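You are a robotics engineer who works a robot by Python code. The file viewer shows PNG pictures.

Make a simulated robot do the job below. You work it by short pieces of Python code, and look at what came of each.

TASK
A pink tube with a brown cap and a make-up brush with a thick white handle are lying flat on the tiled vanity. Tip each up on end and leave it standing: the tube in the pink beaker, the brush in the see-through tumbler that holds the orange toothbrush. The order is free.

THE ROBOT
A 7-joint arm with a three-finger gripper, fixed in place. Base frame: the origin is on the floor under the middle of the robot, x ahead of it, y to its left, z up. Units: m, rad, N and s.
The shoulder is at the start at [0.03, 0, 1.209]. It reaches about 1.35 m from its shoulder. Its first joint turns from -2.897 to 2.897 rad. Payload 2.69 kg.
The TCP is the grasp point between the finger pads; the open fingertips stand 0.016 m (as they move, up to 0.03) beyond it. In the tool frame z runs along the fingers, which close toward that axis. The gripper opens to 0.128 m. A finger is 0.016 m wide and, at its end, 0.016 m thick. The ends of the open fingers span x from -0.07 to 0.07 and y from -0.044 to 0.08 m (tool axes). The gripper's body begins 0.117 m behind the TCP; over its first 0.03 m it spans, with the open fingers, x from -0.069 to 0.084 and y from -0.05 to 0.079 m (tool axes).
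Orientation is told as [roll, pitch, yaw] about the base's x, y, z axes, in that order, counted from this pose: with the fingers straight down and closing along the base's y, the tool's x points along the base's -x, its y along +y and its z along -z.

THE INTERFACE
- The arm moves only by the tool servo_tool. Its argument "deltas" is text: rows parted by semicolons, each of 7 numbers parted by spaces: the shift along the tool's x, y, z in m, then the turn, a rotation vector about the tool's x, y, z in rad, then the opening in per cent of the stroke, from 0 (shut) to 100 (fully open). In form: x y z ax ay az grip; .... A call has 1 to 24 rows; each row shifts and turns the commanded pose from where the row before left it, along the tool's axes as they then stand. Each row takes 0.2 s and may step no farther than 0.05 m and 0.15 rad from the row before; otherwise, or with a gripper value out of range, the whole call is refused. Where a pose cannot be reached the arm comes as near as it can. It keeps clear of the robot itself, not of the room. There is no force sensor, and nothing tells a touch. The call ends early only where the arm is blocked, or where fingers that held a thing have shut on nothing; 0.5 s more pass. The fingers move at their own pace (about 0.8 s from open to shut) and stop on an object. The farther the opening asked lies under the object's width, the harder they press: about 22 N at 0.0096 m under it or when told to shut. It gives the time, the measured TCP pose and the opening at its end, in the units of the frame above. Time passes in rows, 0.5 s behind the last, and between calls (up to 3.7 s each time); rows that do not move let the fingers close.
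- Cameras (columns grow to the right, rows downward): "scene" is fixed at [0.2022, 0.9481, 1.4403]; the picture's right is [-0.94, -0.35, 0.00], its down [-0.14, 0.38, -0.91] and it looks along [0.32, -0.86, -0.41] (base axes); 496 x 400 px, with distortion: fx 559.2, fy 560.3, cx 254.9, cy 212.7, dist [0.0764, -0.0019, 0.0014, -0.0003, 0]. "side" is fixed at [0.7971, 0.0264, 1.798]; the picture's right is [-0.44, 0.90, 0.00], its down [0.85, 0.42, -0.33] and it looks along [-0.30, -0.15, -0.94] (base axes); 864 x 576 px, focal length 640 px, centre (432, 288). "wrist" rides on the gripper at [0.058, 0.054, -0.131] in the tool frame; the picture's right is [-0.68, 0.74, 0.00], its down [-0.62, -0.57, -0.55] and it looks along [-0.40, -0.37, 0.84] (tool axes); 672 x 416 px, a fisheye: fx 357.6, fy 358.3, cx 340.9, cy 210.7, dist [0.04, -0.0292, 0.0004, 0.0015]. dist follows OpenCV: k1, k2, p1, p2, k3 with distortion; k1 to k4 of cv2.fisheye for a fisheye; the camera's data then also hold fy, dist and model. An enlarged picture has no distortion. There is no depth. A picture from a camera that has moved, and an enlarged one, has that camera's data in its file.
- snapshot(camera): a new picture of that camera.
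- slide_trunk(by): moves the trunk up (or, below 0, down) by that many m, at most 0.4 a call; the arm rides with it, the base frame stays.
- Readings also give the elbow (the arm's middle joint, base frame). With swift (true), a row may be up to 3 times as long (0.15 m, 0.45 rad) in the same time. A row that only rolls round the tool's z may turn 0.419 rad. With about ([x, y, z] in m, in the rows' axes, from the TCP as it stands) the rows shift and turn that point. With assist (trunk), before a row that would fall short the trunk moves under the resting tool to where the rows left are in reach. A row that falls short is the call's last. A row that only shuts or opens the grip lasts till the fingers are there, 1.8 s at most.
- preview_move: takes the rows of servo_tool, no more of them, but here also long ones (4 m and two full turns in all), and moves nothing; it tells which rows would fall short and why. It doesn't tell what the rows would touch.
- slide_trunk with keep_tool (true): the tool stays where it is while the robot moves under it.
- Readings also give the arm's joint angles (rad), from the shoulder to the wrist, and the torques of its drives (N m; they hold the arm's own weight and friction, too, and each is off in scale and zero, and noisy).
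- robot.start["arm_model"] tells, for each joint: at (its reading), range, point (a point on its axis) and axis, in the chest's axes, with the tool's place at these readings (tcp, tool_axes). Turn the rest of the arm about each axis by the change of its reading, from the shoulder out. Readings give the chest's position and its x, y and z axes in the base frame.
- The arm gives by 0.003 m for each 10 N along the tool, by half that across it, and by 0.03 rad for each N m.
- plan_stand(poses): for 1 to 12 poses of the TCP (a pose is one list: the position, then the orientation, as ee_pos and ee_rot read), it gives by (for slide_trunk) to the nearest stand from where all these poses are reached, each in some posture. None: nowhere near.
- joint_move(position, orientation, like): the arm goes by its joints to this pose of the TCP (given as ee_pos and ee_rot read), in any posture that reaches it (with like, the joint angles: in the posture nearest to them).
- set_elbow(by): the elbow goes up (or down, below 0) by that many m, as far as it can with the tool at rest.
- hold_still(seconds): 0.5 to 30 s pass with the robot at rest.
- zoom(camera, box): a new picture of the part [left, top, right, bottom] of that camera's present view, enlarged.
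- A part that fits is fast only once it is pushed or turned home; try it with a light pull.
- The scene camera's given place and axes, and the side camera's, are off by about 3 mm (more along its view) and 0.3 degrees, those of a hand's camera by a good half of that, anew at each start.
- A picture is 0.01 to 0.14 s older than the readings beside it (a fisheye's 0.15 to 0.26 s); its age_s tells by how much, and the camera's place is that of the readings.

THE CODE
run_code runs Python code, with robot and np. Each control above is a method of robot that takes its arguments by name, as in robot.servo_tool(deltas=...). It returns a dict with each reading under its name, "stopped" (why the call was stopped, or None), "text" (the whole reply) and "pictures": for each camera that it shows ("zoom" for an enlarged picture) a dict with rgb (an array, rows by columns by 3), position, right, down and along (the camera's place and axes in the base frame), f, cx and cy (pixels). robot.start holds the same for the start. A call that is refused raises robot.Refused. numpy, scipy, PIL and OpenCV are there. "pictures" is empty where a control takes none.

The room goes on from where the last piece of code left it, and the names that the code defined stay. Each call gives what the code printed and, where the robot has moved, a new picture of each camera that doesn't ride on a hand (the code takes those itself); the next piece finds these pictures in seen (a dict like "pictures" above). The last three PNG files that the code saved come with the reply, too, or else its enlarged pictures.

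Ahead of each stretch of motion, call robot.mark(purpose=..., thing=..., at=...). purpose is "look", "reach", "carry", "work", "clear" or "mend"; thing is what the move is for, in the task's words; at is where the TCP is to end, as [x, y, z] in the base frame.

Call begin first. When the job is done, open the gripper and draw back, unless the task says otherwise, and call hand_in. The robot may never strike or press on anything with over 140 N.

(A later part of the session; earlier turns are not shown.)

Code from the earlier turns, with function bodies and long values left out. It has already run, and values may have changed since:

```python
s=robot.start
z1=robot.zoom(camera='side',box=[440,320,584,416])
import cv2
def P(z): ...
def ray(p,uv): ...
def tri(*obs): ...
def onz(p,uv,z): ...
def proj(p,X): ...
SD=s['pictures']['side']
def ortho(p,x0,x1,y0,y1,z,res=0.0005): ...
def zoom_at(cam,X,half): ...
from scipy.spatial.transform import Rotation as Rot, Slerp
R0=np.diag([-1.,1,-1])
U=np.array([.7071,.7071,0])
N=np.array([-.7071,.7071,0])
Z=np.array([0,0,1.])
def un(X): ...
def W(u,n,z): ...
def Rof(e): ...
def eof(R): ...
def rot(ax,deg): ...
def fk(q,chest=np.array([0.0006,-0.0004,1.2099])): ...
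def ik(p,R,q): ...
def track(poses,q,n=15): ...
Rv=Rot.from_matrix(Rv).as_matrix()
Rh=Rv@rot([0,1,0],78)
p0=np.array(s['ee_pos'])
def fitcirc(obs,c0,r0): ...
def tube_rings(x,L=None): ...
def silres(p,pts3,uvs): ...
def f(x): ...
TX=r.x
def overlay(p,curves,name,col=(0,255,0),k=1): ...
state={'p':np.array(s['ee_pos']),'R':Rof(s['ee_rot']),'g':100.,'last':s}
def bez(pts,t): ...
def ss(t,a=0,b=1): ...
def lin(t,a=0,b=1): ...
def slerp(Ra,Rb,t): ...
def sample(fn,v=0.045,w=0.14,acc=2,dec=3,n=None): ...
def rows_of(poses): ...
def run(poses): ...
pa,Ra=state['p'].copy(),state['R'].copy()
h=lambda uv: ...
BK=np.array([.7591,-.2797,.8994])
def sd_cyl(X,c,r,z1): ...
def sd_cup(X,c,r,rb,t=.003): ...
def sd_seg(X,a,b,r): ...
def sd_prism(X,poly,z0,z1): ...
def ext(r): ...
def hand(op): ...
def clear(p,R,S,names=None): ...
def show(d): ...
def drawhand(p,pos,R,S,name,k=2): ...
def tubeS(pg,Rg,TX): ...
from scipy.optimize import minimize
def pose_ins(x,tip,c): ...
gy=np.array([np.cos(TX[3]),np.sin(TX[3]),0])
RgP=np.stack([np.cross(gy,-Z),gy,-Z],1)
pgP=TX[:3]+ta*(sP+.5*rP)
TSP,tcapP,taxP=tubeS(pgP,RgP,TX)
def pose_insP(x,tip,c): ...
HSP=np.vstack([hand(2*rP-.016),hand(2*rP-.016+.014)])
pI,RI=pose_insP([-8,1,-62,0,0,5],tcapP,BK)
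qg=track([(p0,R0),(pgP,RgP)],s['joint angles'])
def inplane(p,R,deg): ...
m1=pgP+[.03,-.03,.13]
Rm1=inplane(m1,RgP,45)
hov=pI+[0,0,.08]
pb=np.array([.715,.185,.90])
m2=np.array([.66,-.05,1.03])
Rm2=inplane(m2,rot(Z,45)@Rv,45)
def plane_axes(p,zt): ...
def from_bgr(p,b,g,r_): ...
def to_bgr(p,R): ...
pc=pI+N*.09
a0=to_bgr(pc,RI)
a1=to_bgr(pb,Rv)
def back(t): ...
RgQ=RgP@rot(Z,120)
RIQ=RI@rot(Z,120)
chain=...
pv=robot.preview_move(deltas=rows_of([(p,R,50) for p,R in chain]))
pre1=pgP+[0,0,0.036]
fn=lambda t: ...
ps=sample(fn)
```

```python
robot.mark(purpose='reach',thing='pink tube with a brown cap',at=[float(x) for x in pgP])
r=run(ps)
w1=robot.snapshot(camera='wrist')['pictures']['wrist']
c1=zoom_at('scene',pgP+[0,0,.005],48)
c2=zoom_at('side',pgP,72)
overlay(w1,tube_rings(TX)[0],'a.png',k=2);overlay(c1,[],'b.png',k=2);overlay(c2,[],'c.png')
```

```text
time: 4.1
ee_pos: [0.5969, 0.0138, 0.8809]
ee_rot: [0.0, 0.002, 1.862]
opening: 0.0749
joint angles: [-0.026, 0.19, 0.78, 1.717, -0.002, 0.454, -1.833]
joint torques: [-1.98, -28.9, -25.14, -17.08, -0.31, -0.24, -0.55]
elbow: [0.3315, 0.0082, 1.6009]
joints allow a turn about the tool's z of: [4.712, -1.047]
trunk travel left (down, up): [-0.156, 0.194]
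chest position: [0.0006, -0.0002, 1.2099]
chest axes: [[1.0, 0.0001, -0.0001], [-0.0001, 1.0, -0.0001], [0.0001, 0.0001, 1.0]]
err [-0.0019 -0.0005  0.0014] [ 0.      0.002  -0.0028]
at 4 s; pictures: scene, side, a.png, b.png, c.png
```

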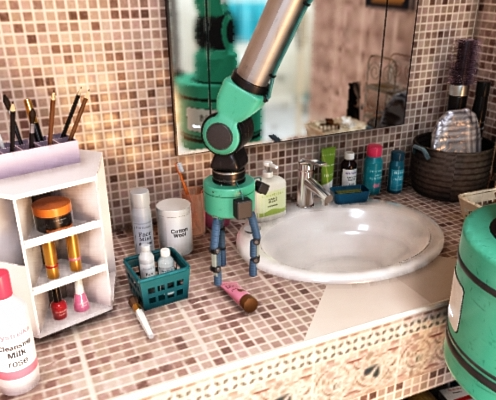

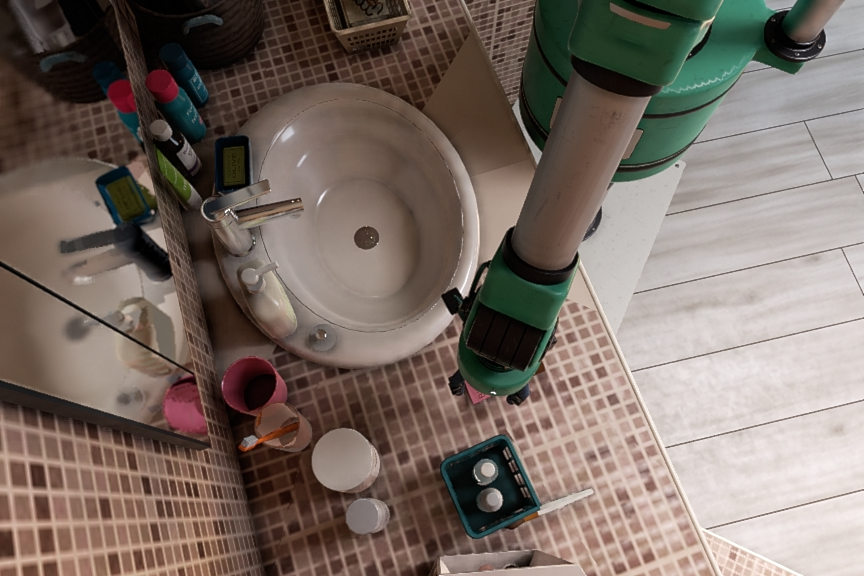

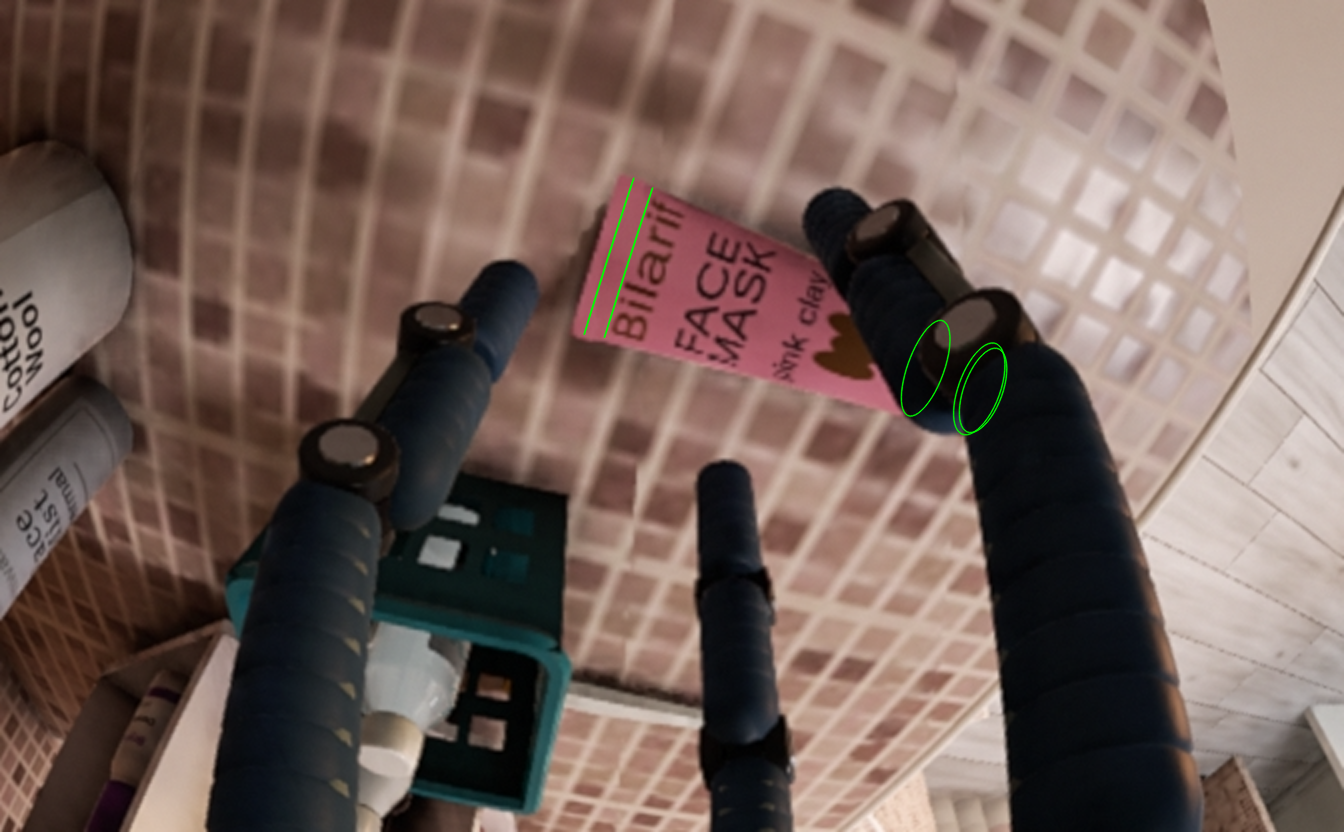

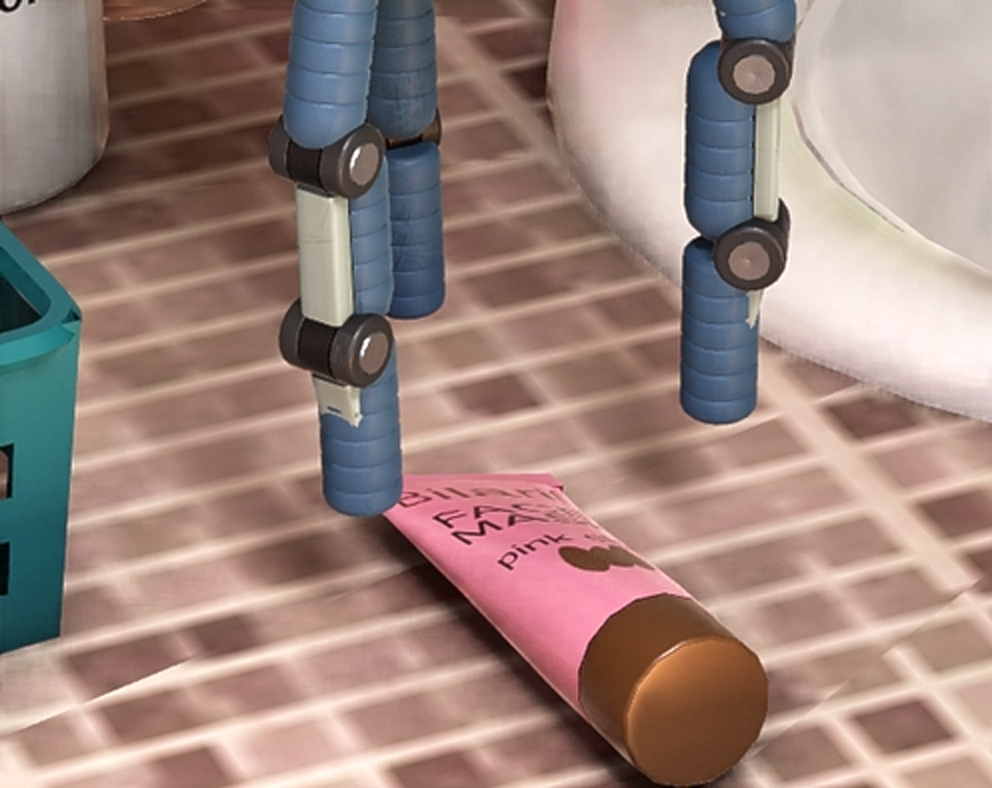

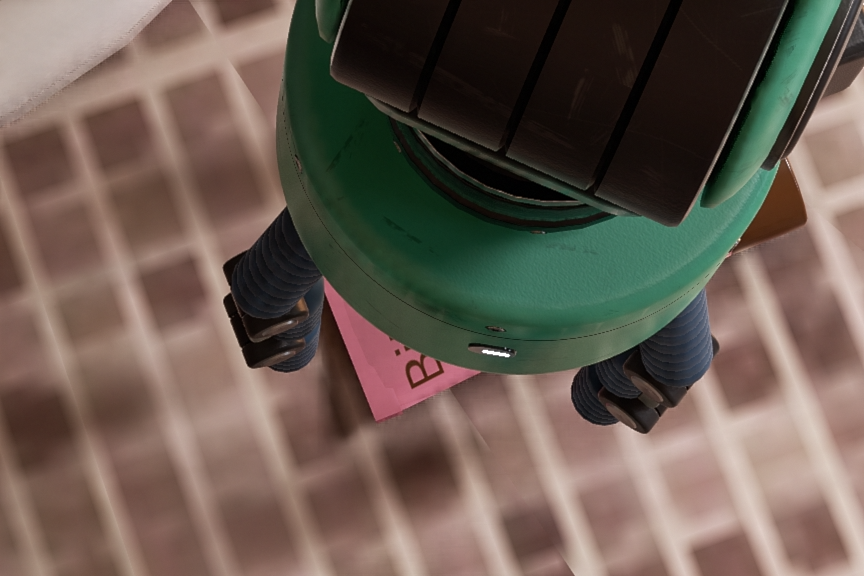

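```python
p_,R_=state['p'],state['R'];op=r['opening']
def tips(p,R,rr,e): return np.array([p+R@np.array([rr*np.cos(a),rr*np.sin(a),e]) for a in np.radians([90,330,210])])
print('model',tips(p_,R_,op/2+.008,ext(op/2+.008)),ext(op/2+.008))
print('f2',tri((c1,h((408,306))),(c2,(293,344))),'f3',tri((c1,h((363,503))),(c2,(599,397))))
def tiprings(p,R,rr,e):
    th=np.linspace(0,2*np.pi,36,endpoint=False)[:,None];o=[]
    for t in tips(p,R,rr,e):
        for rad,dz in ((.006,0),(.008,.002)):o.append(t-R[:,2]*dz+rad*(np.cos(th)*R[:,0]+np.sin(th)*R[:,1]))
    return o
tr=tiprings(p_,R_,op/2+.008,ext(op/2+.008))
wzz=P(robot.zoom(camera='wrist',box=[210,50,460,270]))
overlay(c1,tr,'b.png',k=2);overlay(c2,tr,'c.png');overlay(wzz,tr+tube_rings(TX)[0],'a.png',k=2)
c=(0.60,-0.05)
b=P(z1)
for c in [(0.585,-0.045),(0.62,0.06),(0.53,0.0)]:
  for z in (0.806,0.8115,0.817):
    A=ortho(w1,c[0]-.018,c[0]+.018,c[1]-.018,c[1]+.018,z).mean(2).astype(np.float32)
    B=ortho(SD,c[0]-.028,c[0]+.028,c[1]-.028,c[1]+.028,.8115).mean(2).astype(np.float32)
    m=cv2.matchTemplate(B,A,cv2.TM_CCOEFF_NORMED);i=np.unravel_index(m.argmax(),m.shape)
    print(c,z,round(float(m.max()),2),(i[1]-20)*.5,(i[0]-20)*.5)
```

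```text
model [[ 0.5534  0.0007  0.8521]
 [ 0.63   -0.0174  0.8522]
 [ 0.6074  0.058   0.852 ]] 0.028778920081152508
f2 (array([ 0.6288, -0.0104,  0.8505]), [0.0007, 0.0007]) f3 (array([0.607 , 0.0629, 0.8488]), [0.0007, 0.0007])
(0.585, -0.045) 0.806 0.61 -3.0 1.5
(0.585, -0.045) 0.8115 0.64 -2.5 2.0
(0.585, -0.045) 0.817 0.65 -2.0 2.0
(0.62, 0.06) 0.806 0.85 -3.5 -1.0
(0.62, 0.06) 0.8115 0.94 -2.0 2.0
(0.62, 0.06) 0.817 0.96 -0.5 5.0
(0.53, 0.0) 0.806 0.47 -1.5 0.5
(0.53, 0.0) 0.8115 0.43 -3.0 2.0
(0.53, 0.0) 0.817 0.4 -4.0 3.5
at 4 s; pictures: b.png, c.png, a.png
```

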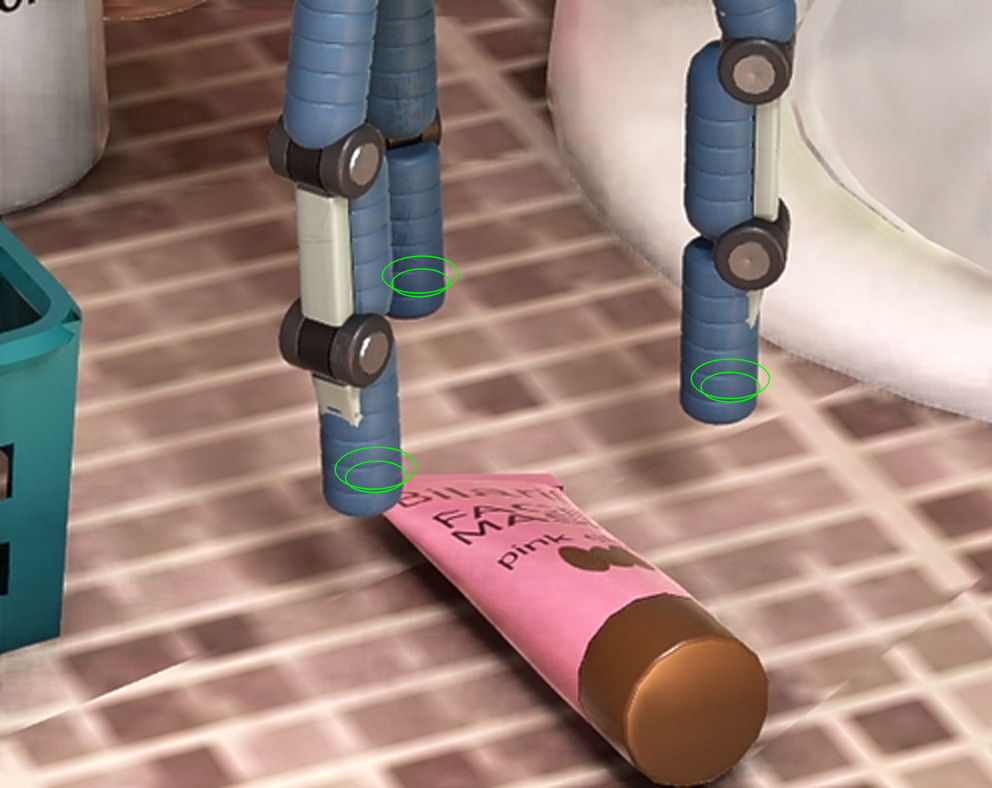

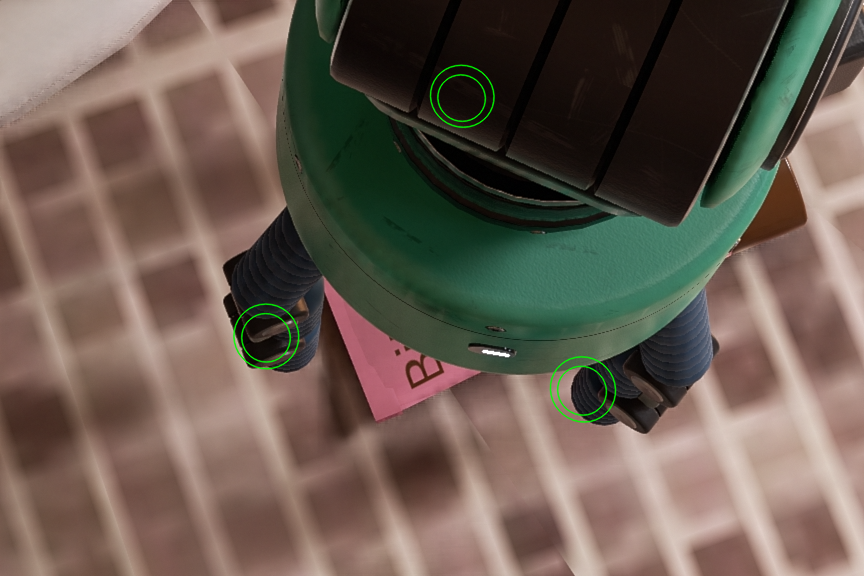

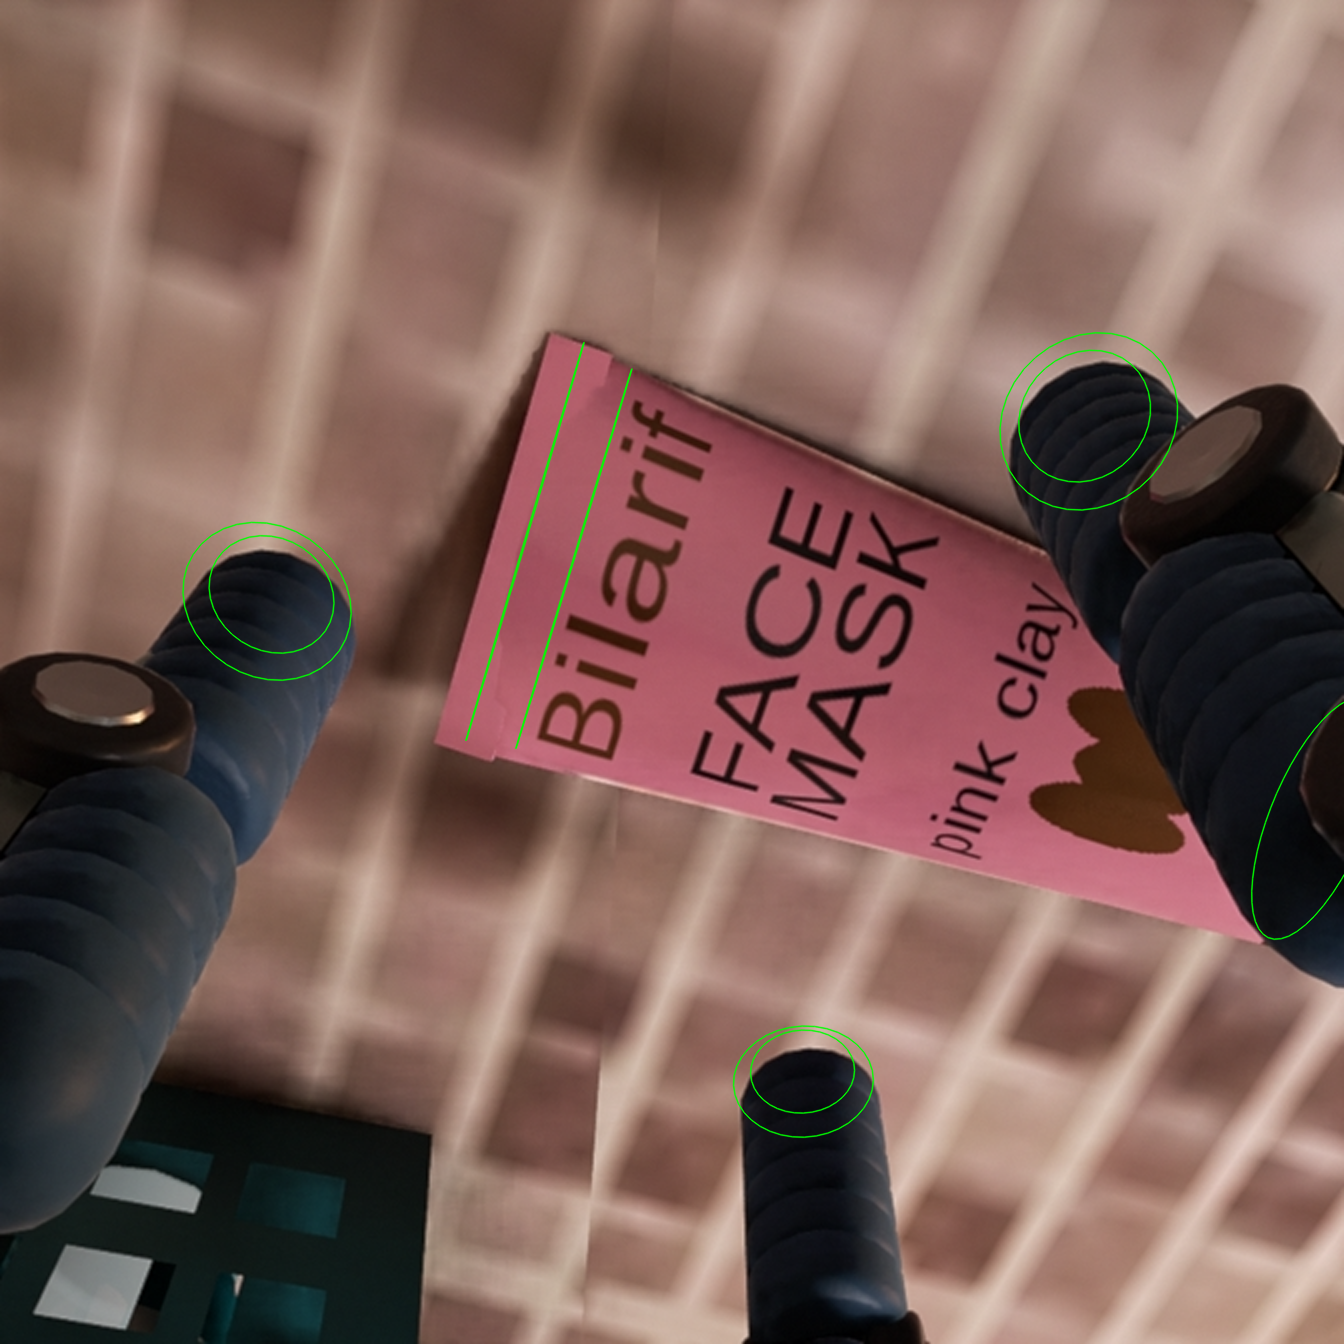

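```python
BIAS=np.array([-.001,.005,-.0027])
tg=pgP-BIAS-gy*.0015;tg[2]=.8447
pa,Ra=state['p'].copy(),state['R'].copy()
fn=lambda t:(bez([pa,np.r_[tg[:2],pa[2]-.012],tg],t),slerp(Ra,RgQ,t),58)
r=run(sample(fn,n=4,acc=1,dec=2))
c1=zoom_at('scene',pgP+[0,0,-.01],42)
c2=zoom_at('side',pgP,72)
wzz=P(robot.zoom(camera='wrist',box=[210,50,460,270]))
op=r['opening'];tr=tiprings(state['p']+BIAS,state['R'],op/2+.008,ext(op/2+.008))
overlay(c1,[],'b.png',k=2);overlay(c2,tr,'c.png');overlay(wzz,[],'a.png',k=1)
```

```text
time: 6.0
ee_pos: [0.6002, 0.0119, 0.845]
ee_rot: [-0.003, 0.003, 1.862]
opening: 0.0749
joint angles: [-0.021, 0.244, 0.805, 1.689, -0.002, 0.403, -1.84]
joint torques: [-1.22, -29.99, -25.17, -16.29, -0.27, -0.17, -0.55]
elbow: [0.3578, 0.0067, 1.5735]
joints allow a turn about the tool's z of: [4.712, -1.047]
trunk travel left (down, up): [-0.156, 0.194]
chest position: [0.0005, -0.0003, 1.2099]
chest axes: [[1.0, 0.0001, 0.0], [-0.0001, 1.0, 0.0], [0.0, 0.0, 1.0]]
err [0.0015 0.0016 0.0003] [ 0.003   0.003  -0.0028]
at 6 s; pictures: scene, side, b.png, c.png, a.png
```

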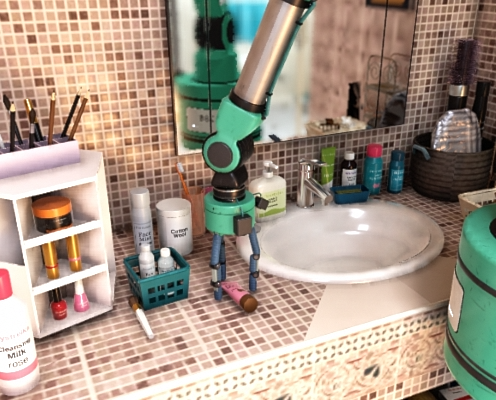

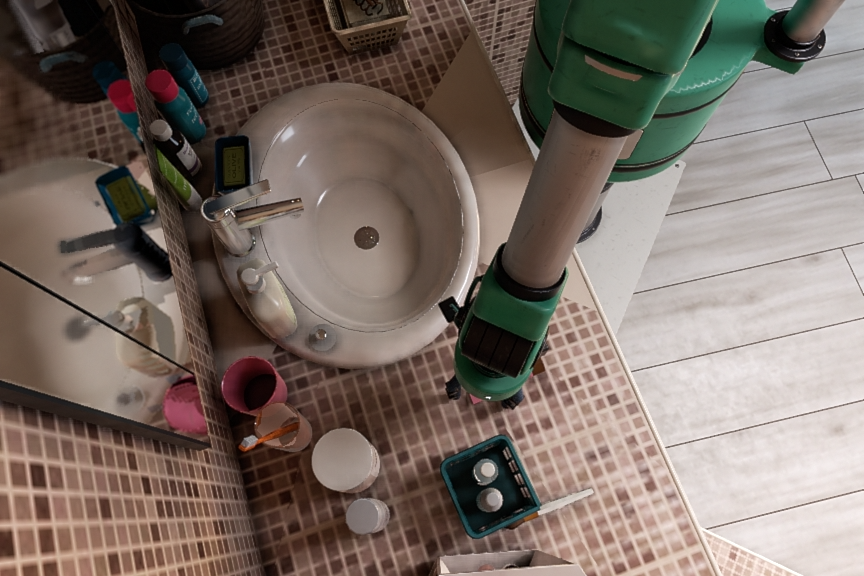

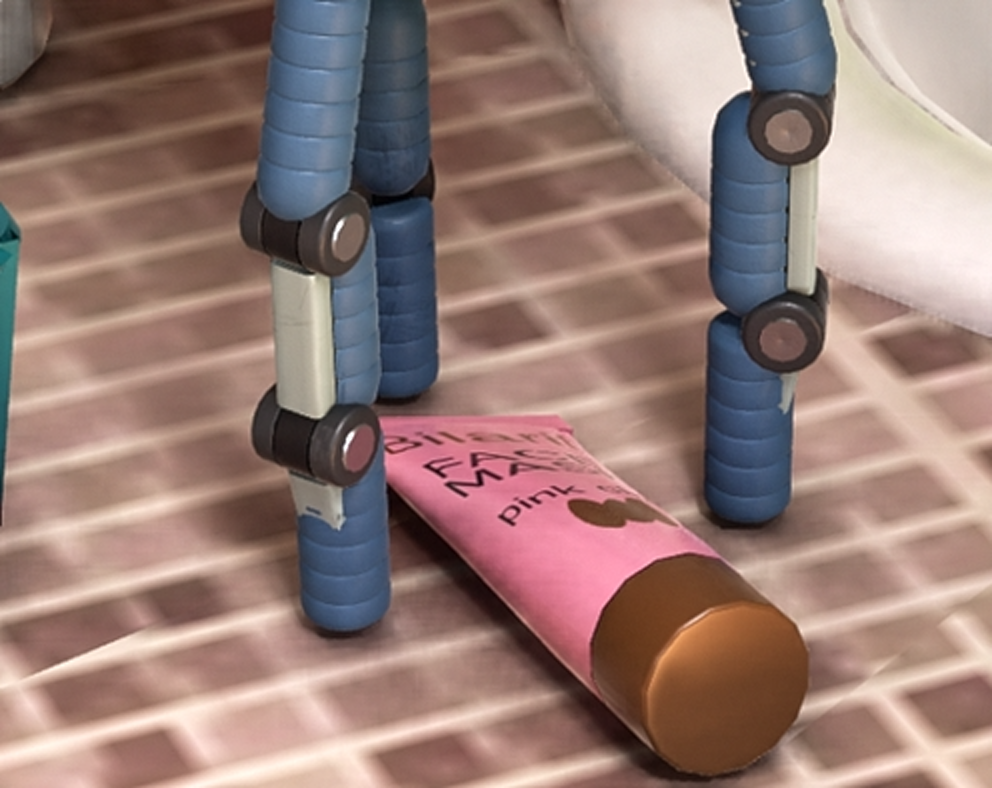

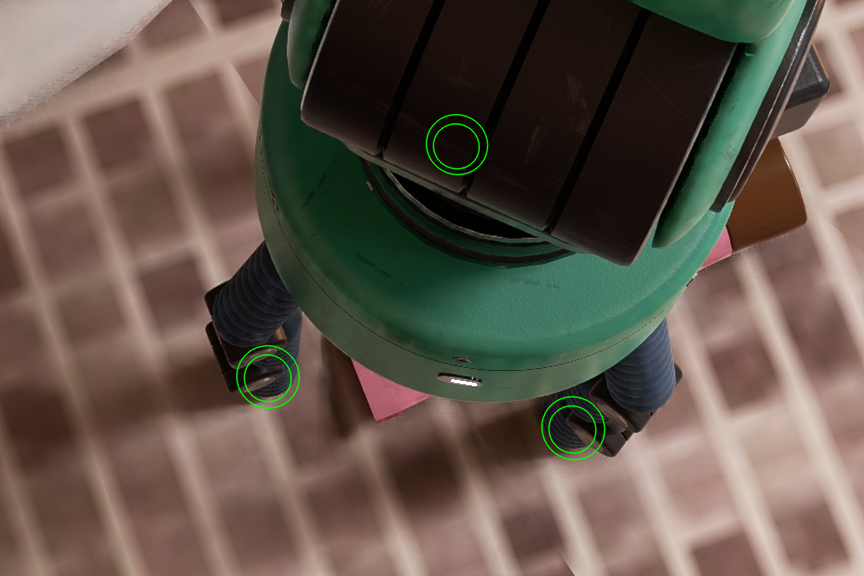

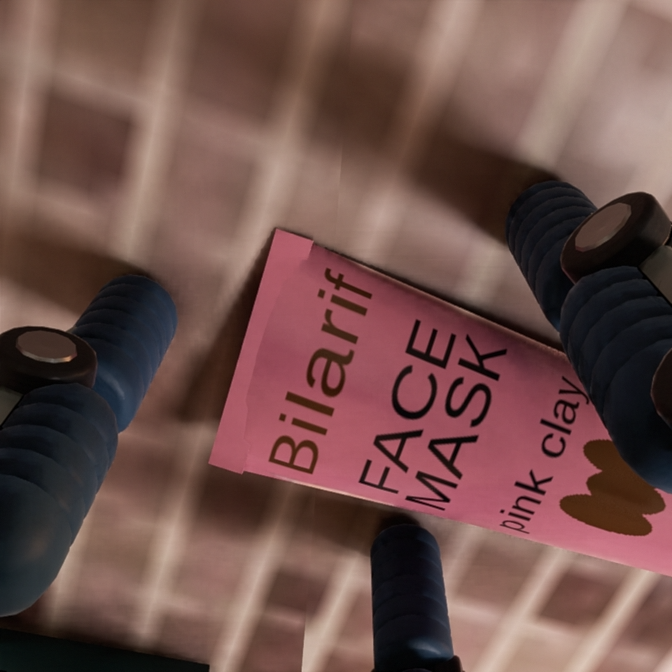

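```python
pa,Ra=state['p'].copy(),state['R'].copy()
q=pa-U*.0018-Z*.0003
r=run([(q,Ra,47),(q,Ra,38),(q,Ra,30)])
c1=zoom_at('scene',pgP+[0,0,-.01],42)
wzz=P(robot.zoom(camera='wrist',box=[210,50,460,270]))
overlay(c1,[],'b.png',k=2);overlay(wzz,[],'a.png',k=1)
```

```text
time: 7.3
ee_pos: [0.5987, 0.0108, 0.8445]
ee_rot: [-0.002, -0.006, 1.853]
opening: 0.0482
joint angles: [-0.016, 0.243, 0.805, 1.691, 0.01, 0.403, -1.848]
joint torques: [-1.91, -29.67, -24.7, -16.13, -0.34, 0.01, -0.56]
elbow: [0.3587, 0.0053, 1.5743]
joints allow a turn about the tool's z of: [4.712, -1.047]
trunk travel left (down, up): [-0.156, 0.194]
chest position: [0.0007, -0.0003, 1.2099]
chest axes: [[1.0, 0.0001, -0.0001], [-0.0001, 1.0, 0.0], [0.0001, 0.0, 1.0]]
err [-0.0002  0.0002 -0.0002] [-0.001 -0.009  0.009]
at 7 s; pictures: scene, side, b.png, a.png
```

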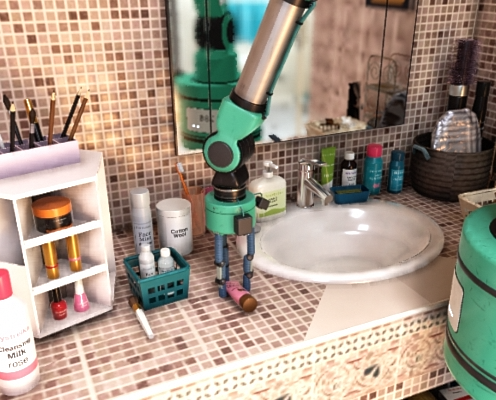

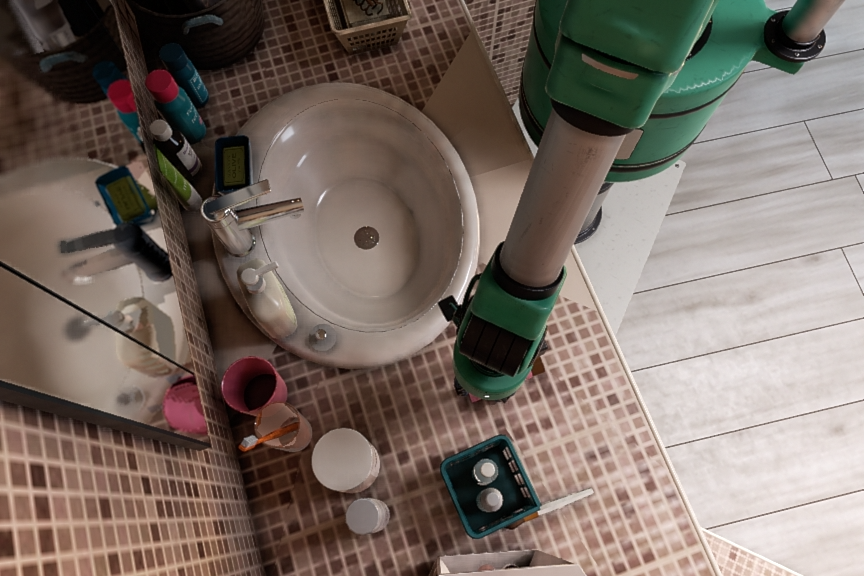

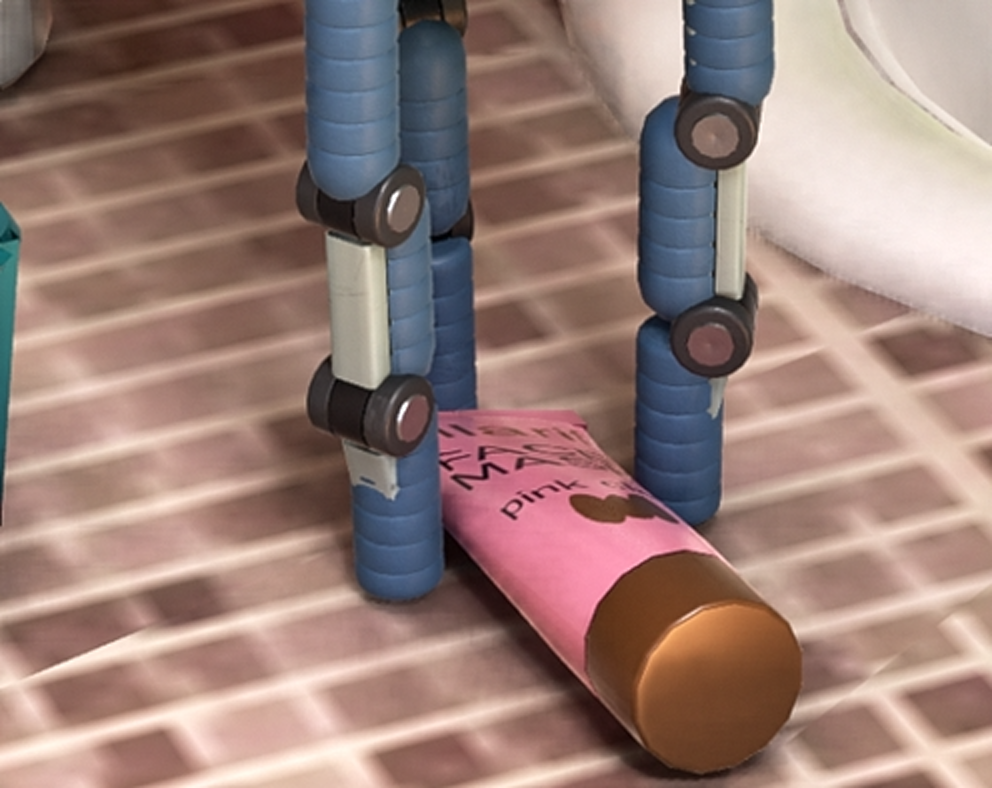

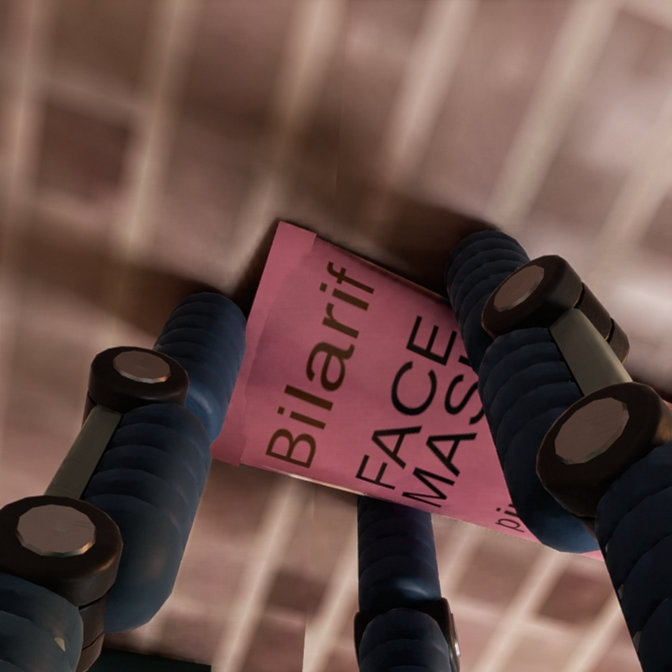

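```python
robot.mark(purpose='carry',thing='pink tube with a brown cap, to the pink beaker',at=[float(x) for x in pI-BIAS])
wg0=wzz
pa,Ra=state['p'].copy(),state['R'].copy();pgrip,Rgrip=pa.copy(),Ra.copy()
r=run([(pa+Z*d-N*e,Ra,30) for d,e in ((.006,0),(.02,.001),(.034,.003))])
c1=zoom_at('scene',pgP+[-.01,.01,.02],45)
wzz=P(robot.zoom(camera='wrist',box=[210,50,460,270]))
overlay(c1,[],'b.png',k=2);overlay(wzz,[],'a.png',k=1)
```

```text
time: 8.4
ee_pos: [0.6011, 0.0075, 0.8802]
ee_rot: [-0.001, -0.006, 1.855]
opening: 0.0482
joint angles: [-0.01, 0.197, 0.778, 1.714, 0.01, 0.454, -1.852]
joint torques: [-1.5, -29.38, -26.97, -17.64, -0.33, -0.05, -0.48]
elbow: [0.3353, 0.0021, 1.5944]
joints allow a turn about the tool's z of: [4.712, -1.047]
trunk travel left (down, up): [-0.156, 0.194]
chest position: [0.0009, -0.0003, 1.2099]
chest axes: [[1.0, 0.0001, -0.0003], [-0.0001, 1.0, 0.0], [0.0003, 0.0, 1.0]]
err [ 0.0003 -0.0012  0.0017] [-0.001 -0.    -0.002]
at 8 s; pictures: scene, side, b.png, a.png
```

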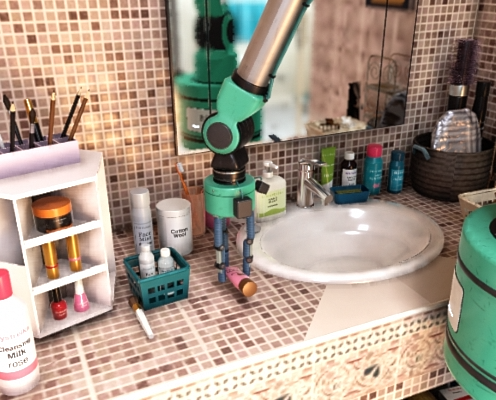

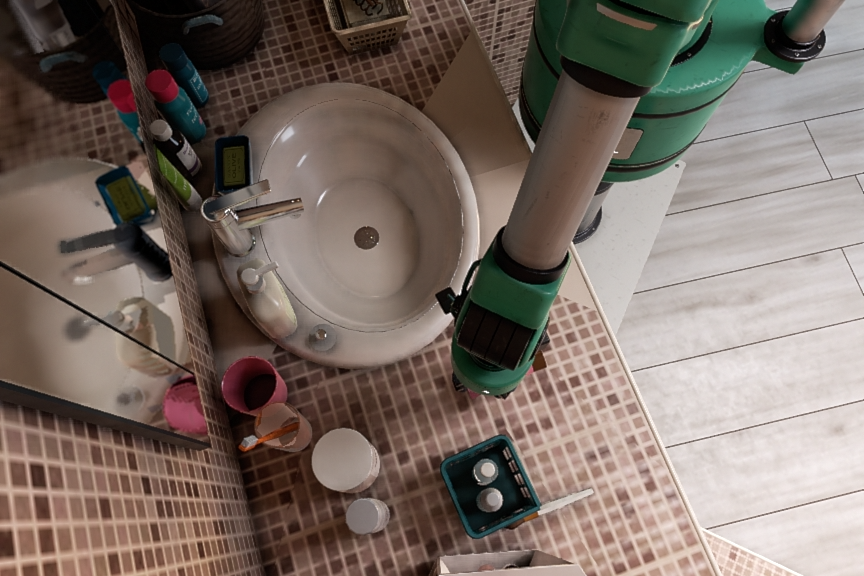

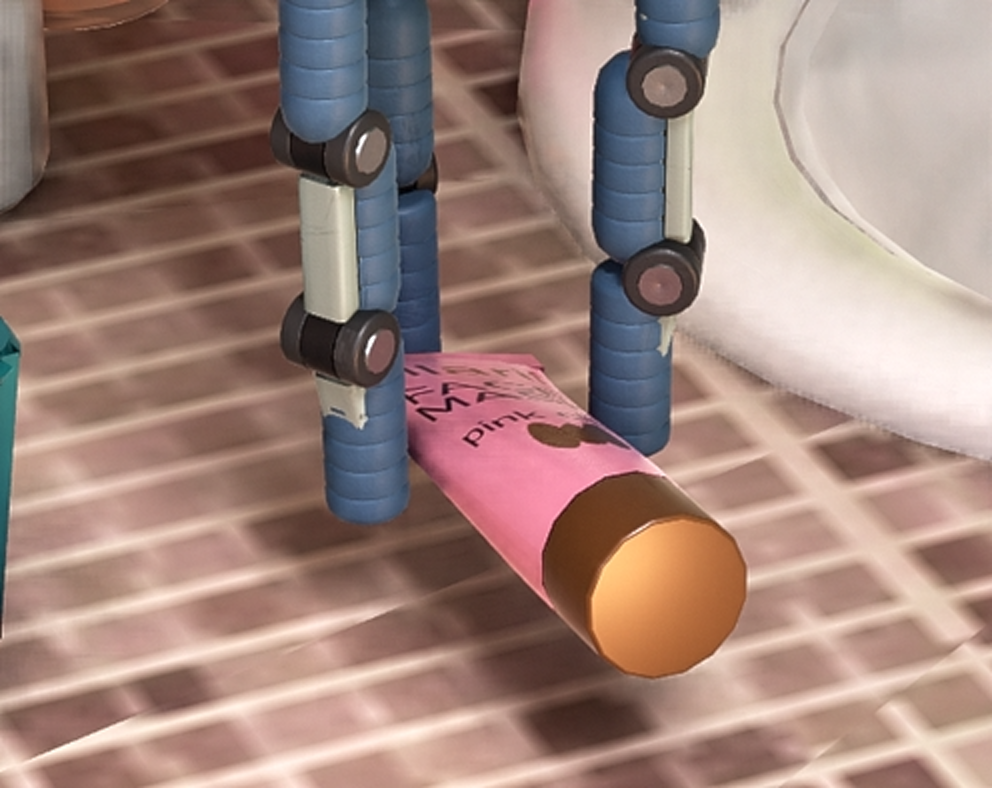

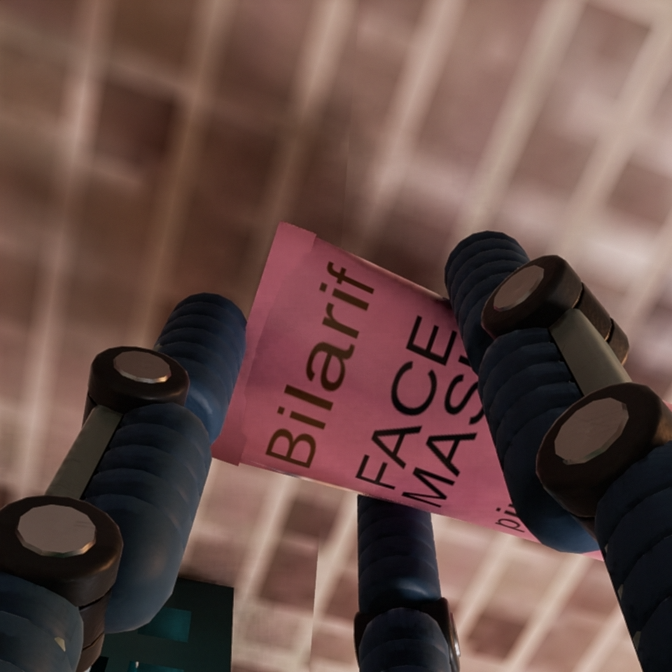

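```python
TX2=TX.copy();TX2[:3]+=U*.0012;TX2[3]-=np.radians(1.6);TX2[5]=np.radians(14.5)
TSQ,tcapQ,taxQ=tubeS(pgrip+BIAS,Rgrip,TX2)
ringsT=[(c-pgrip-BIAS)@Rgrip for c in tube_rings(TX2)[0]]
def pose_insQ(x,tip,c):
    R=rot(Z,x[3])@Rv@rot([0,1,0],90-x[4])@rot(Z,x[5]+30);return c+W(x[0],x[1],x[2])/1000-R@tip,R
HSQ=np.vstack([hand(.048),hand(.058)])
nm=['beaker','tumbler','soap','plug','mirror','toothbrush']
for pitch in (-3,0):
  for roll in (0,3,6):
   for yaw in (0,4,8):
    def con(y):
        p,R=pose_insQ([y[0],y[1],-63,yaw,pitch,roll],tcapQ,BK)
        return 1000*np.r_[np.array(list(clear(p,R,HSQ,nm).values())),clear(p,R,TSQ,['beaker'])['beaker']-.003]-y[2]
    r_=minimize(lambda y:-y[2]+.004*(y[0]**2+y[1]**2),[0,0,0],constraints={'type':'ineq','fun':con},method='SLSQP',options={'eps':.05})
    p,R=pose_insQ([*r_.x[:2],-63,yaw,pitch,roll],tcapQ,BK);print(pitch,roll,yaw,r_.x.round(1),un(R@taxQ).round(2),show(clear(p,R,HSQ)))
overlay(c1,[c@state['R'].T+state['p']+BIAS+U*.001 for c in ringsT],'b.png',k=1)
```

```text
-3 0 0 [-5.6 -0.4 -2.2] [-0.02 -0.05  1.  ] {'beaker': -2.2, 'tumbler': -2.2, 'soap': 17.9}
-3 0 4 [-22.   13.4  -4.2] [-0.02 -0.05  1.  ] {'beaker': -1.7, 'tumbler': 17.6, 'soap': -2.2, 'plug': 28.6}
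-3 0 8 [-4.4 12.2  3.2] [-0.02 -0.05  1.  ] {'beaker': 3.2, 'tumbler': 3.2, 'soap': 10.3, 'plug': 28.7}
-3 3 0 [-3.3 -0.2 -0.4] [-0.07 -0.05  1.  ] {'beaker': -0.4, 'tumbler': -0.4, 'soap': 16.2, 'plug': 29.0}
-3 3 4 [-1.6  0.  -0.4] [-0.07 -0.05  1.  ] {'beaker': -0.4, 'tumbler': -0.4, 'soap': 13.4, 'plug': 26.4}
-3 3 8 [-1.4 12.3  4.1] [-0.07 -0.06  1.  ] {'beaker': 4.1, 'tumbler': 4.1, 'soap': 9.4, 'plug': 28.1}
-3 6 0 [-1.1  0.6  1.2] [-0.13 -0.05  0.99] {'beaker': 1.2, 'tumbler': 1.5, 'soap': 14.5, 'plug': 28.0}
-3 6 4 [-3.5 -2.9  1.8] [-0.12 -0.06  0.99] {'beaker': 1.8, 'tumbler': 5.8, 'soap': 7.6, 'plug': 23.8}
-3 6 8 [-1.1  0.5  1.2] [-0.12 -0.07  0.99] {'beaker': 1.2, 'tumbler': 5.4, 'soap': 5.7, 'plug': 22.6}
0 0 0 [-8.9 -5.4  0.9] [-0.02 -0.1   0.99] {'beaker': 0.9, 'tumbler': 2.7, 'soap': 14.6, 'mirror': 27.6}
0 0 4 [-5.1 -0.6 -1. ] [-0.02 -0.1   0.99] {'beaker': -1.0, 'tumbler': -1.0, 'soap': 14.2}
0 0 8 [-3.6 -0.1 -1. ] [-0.01 -0.1   0.99] {'beaker': -1.0, 'tumbler': -1.0, 'soap': 11.7}
0 3 0 [-6.1 -2.3  1.9] [-0.07 -0.1   0.99] {'beaker': 1.9, 'tumbler': 3.2, 'soap': 13.4}
0 3 4 [-5.9 -2.7  1.9] [-0.07 -0.11  0.99] {'beaker': 1.9, 'tumbler': 4.2, 'soap': 9.3, 'mirror': 29.4}
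0 3 8 [-2.3  0.8  0.8] [-0.06 -0.11  0.99] {'beaker': 0.8, 'tumbler': 1.8, 'soap': 8.9}
0 6 0 [-3.1  2.5  2.6] [-0.13 -0.1   0.99] {'beaker': 2.6, 'tumbler': 3.6, 'soap': 12.5}
0 6 4 [-3.3  2.3  2.6] [-0.12 -0.11  0.99] {'beaker': 2.6, 'tumbler': 5.2, 'soap': 8.1}
0 6 8 [-3.4  2.1  2.6] [-0.11 -0.12  0.99] {'beaker': 2.6, 'tumbler': 7.0, 'soap': 4.0, 'plug': 29.2}
at 8 s; pictures: b.png
```

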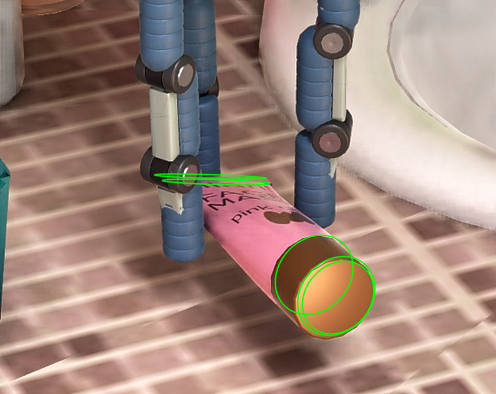

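```python
XI=[-6.5,10,-61,6,0,2]
pIc,RIc=pose_insQ(XI,tcapQ,BK);print(show(clear(pIc,RIc,HSQ)),show(clear(pIc,RIc,TSQ)),un(RIc@taxQ))
hv=pIc-BIAS+Z*.074
pa,Ra=state['p'].copy(),state['R'].copy()
fn=lambda t:(bez([pa,pa+Z*.10-N*.02,hv+N*.08+Z*.045,hv],t),slerp(Ra,RIc,lin(t,0,.85)),30)
ps=sample(fn,v=.035,w=.125)
cl=[round(min(clear(p+BIAS,R,np.vstack([HSQ,TSQ])).values()),3) for p,R,g in ps];print(len(ps),cl)
pv=robot.preview_move(deltas=rows_of(ps+[(pIc-BIAS,RIc,30)]));print(pv['text'])
if min(cl)>.012 and 'every row' in pv['text']:
    r=run(ps)
    c1=zoom_at('scene',BK+[0,0,.05],65)
    c2=zoom_at('side',BK+[-.02,.02,.04],100)
    w2=robot.snapshot(camera='wrist')['pictures']['wrist']
    mdl=[c@state['R'].T+state['p']+BIAS for c in ringsT]+tiprings(state['p']+BIAS,state['R'],.0321,.03)
    overlay(c1,mdl,'b.png',k=2);overlay(c2,mdl,'c.png');overlay(w2,[],'a.png',k=2)
```

```text
{'beaker': 2.5, 'tumbler': 4.2, 'soap': 8.1} {'beaker': 7.6} [-0.046  -0.1059  0.9933]
17 [0.043, 0.045, 0.053, 0.061, 0.074, 0.089, 0.089, 0.08, 0.071, 0.068, 0.072, 0.065, 0.043, 0.025, 0.023, 0.019, 0.018]
every row is in reach
time: 12.1
ee_pos: [0.7366, -0.2771, 1.0087]
ee_rot: [-1.574, 1.015, 0.89]
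opening: 0.0482
joint angles: [0.204, -0.134, 1.672, 1.162, -2.627, 1.182, 0.344]
joint torques: [-1.82, -25.38, -29.5, -19.16, -0.76, 1.54, -0.66]
elbow: [0.264, -0.0482, 1.4498]
joints allow a turn about the tool's z of: [2.618, -3.491]
trunk travel left (down, up): [-0.156, 0.194]
chest position: [0.0008, 0.0003, 1.2108]
chest axes: [[1.0, 0.0001, -0.0002], [-0.0001, 1.0, 0.0], [0.0002, 0.0, 1.0]]
err [ 0.0005 -0.0003 -0.003 ] [ 0.0031  0.0001 -0.0027]
at 12 s; pictures: scene, side, b.png, c.png, a.png
```

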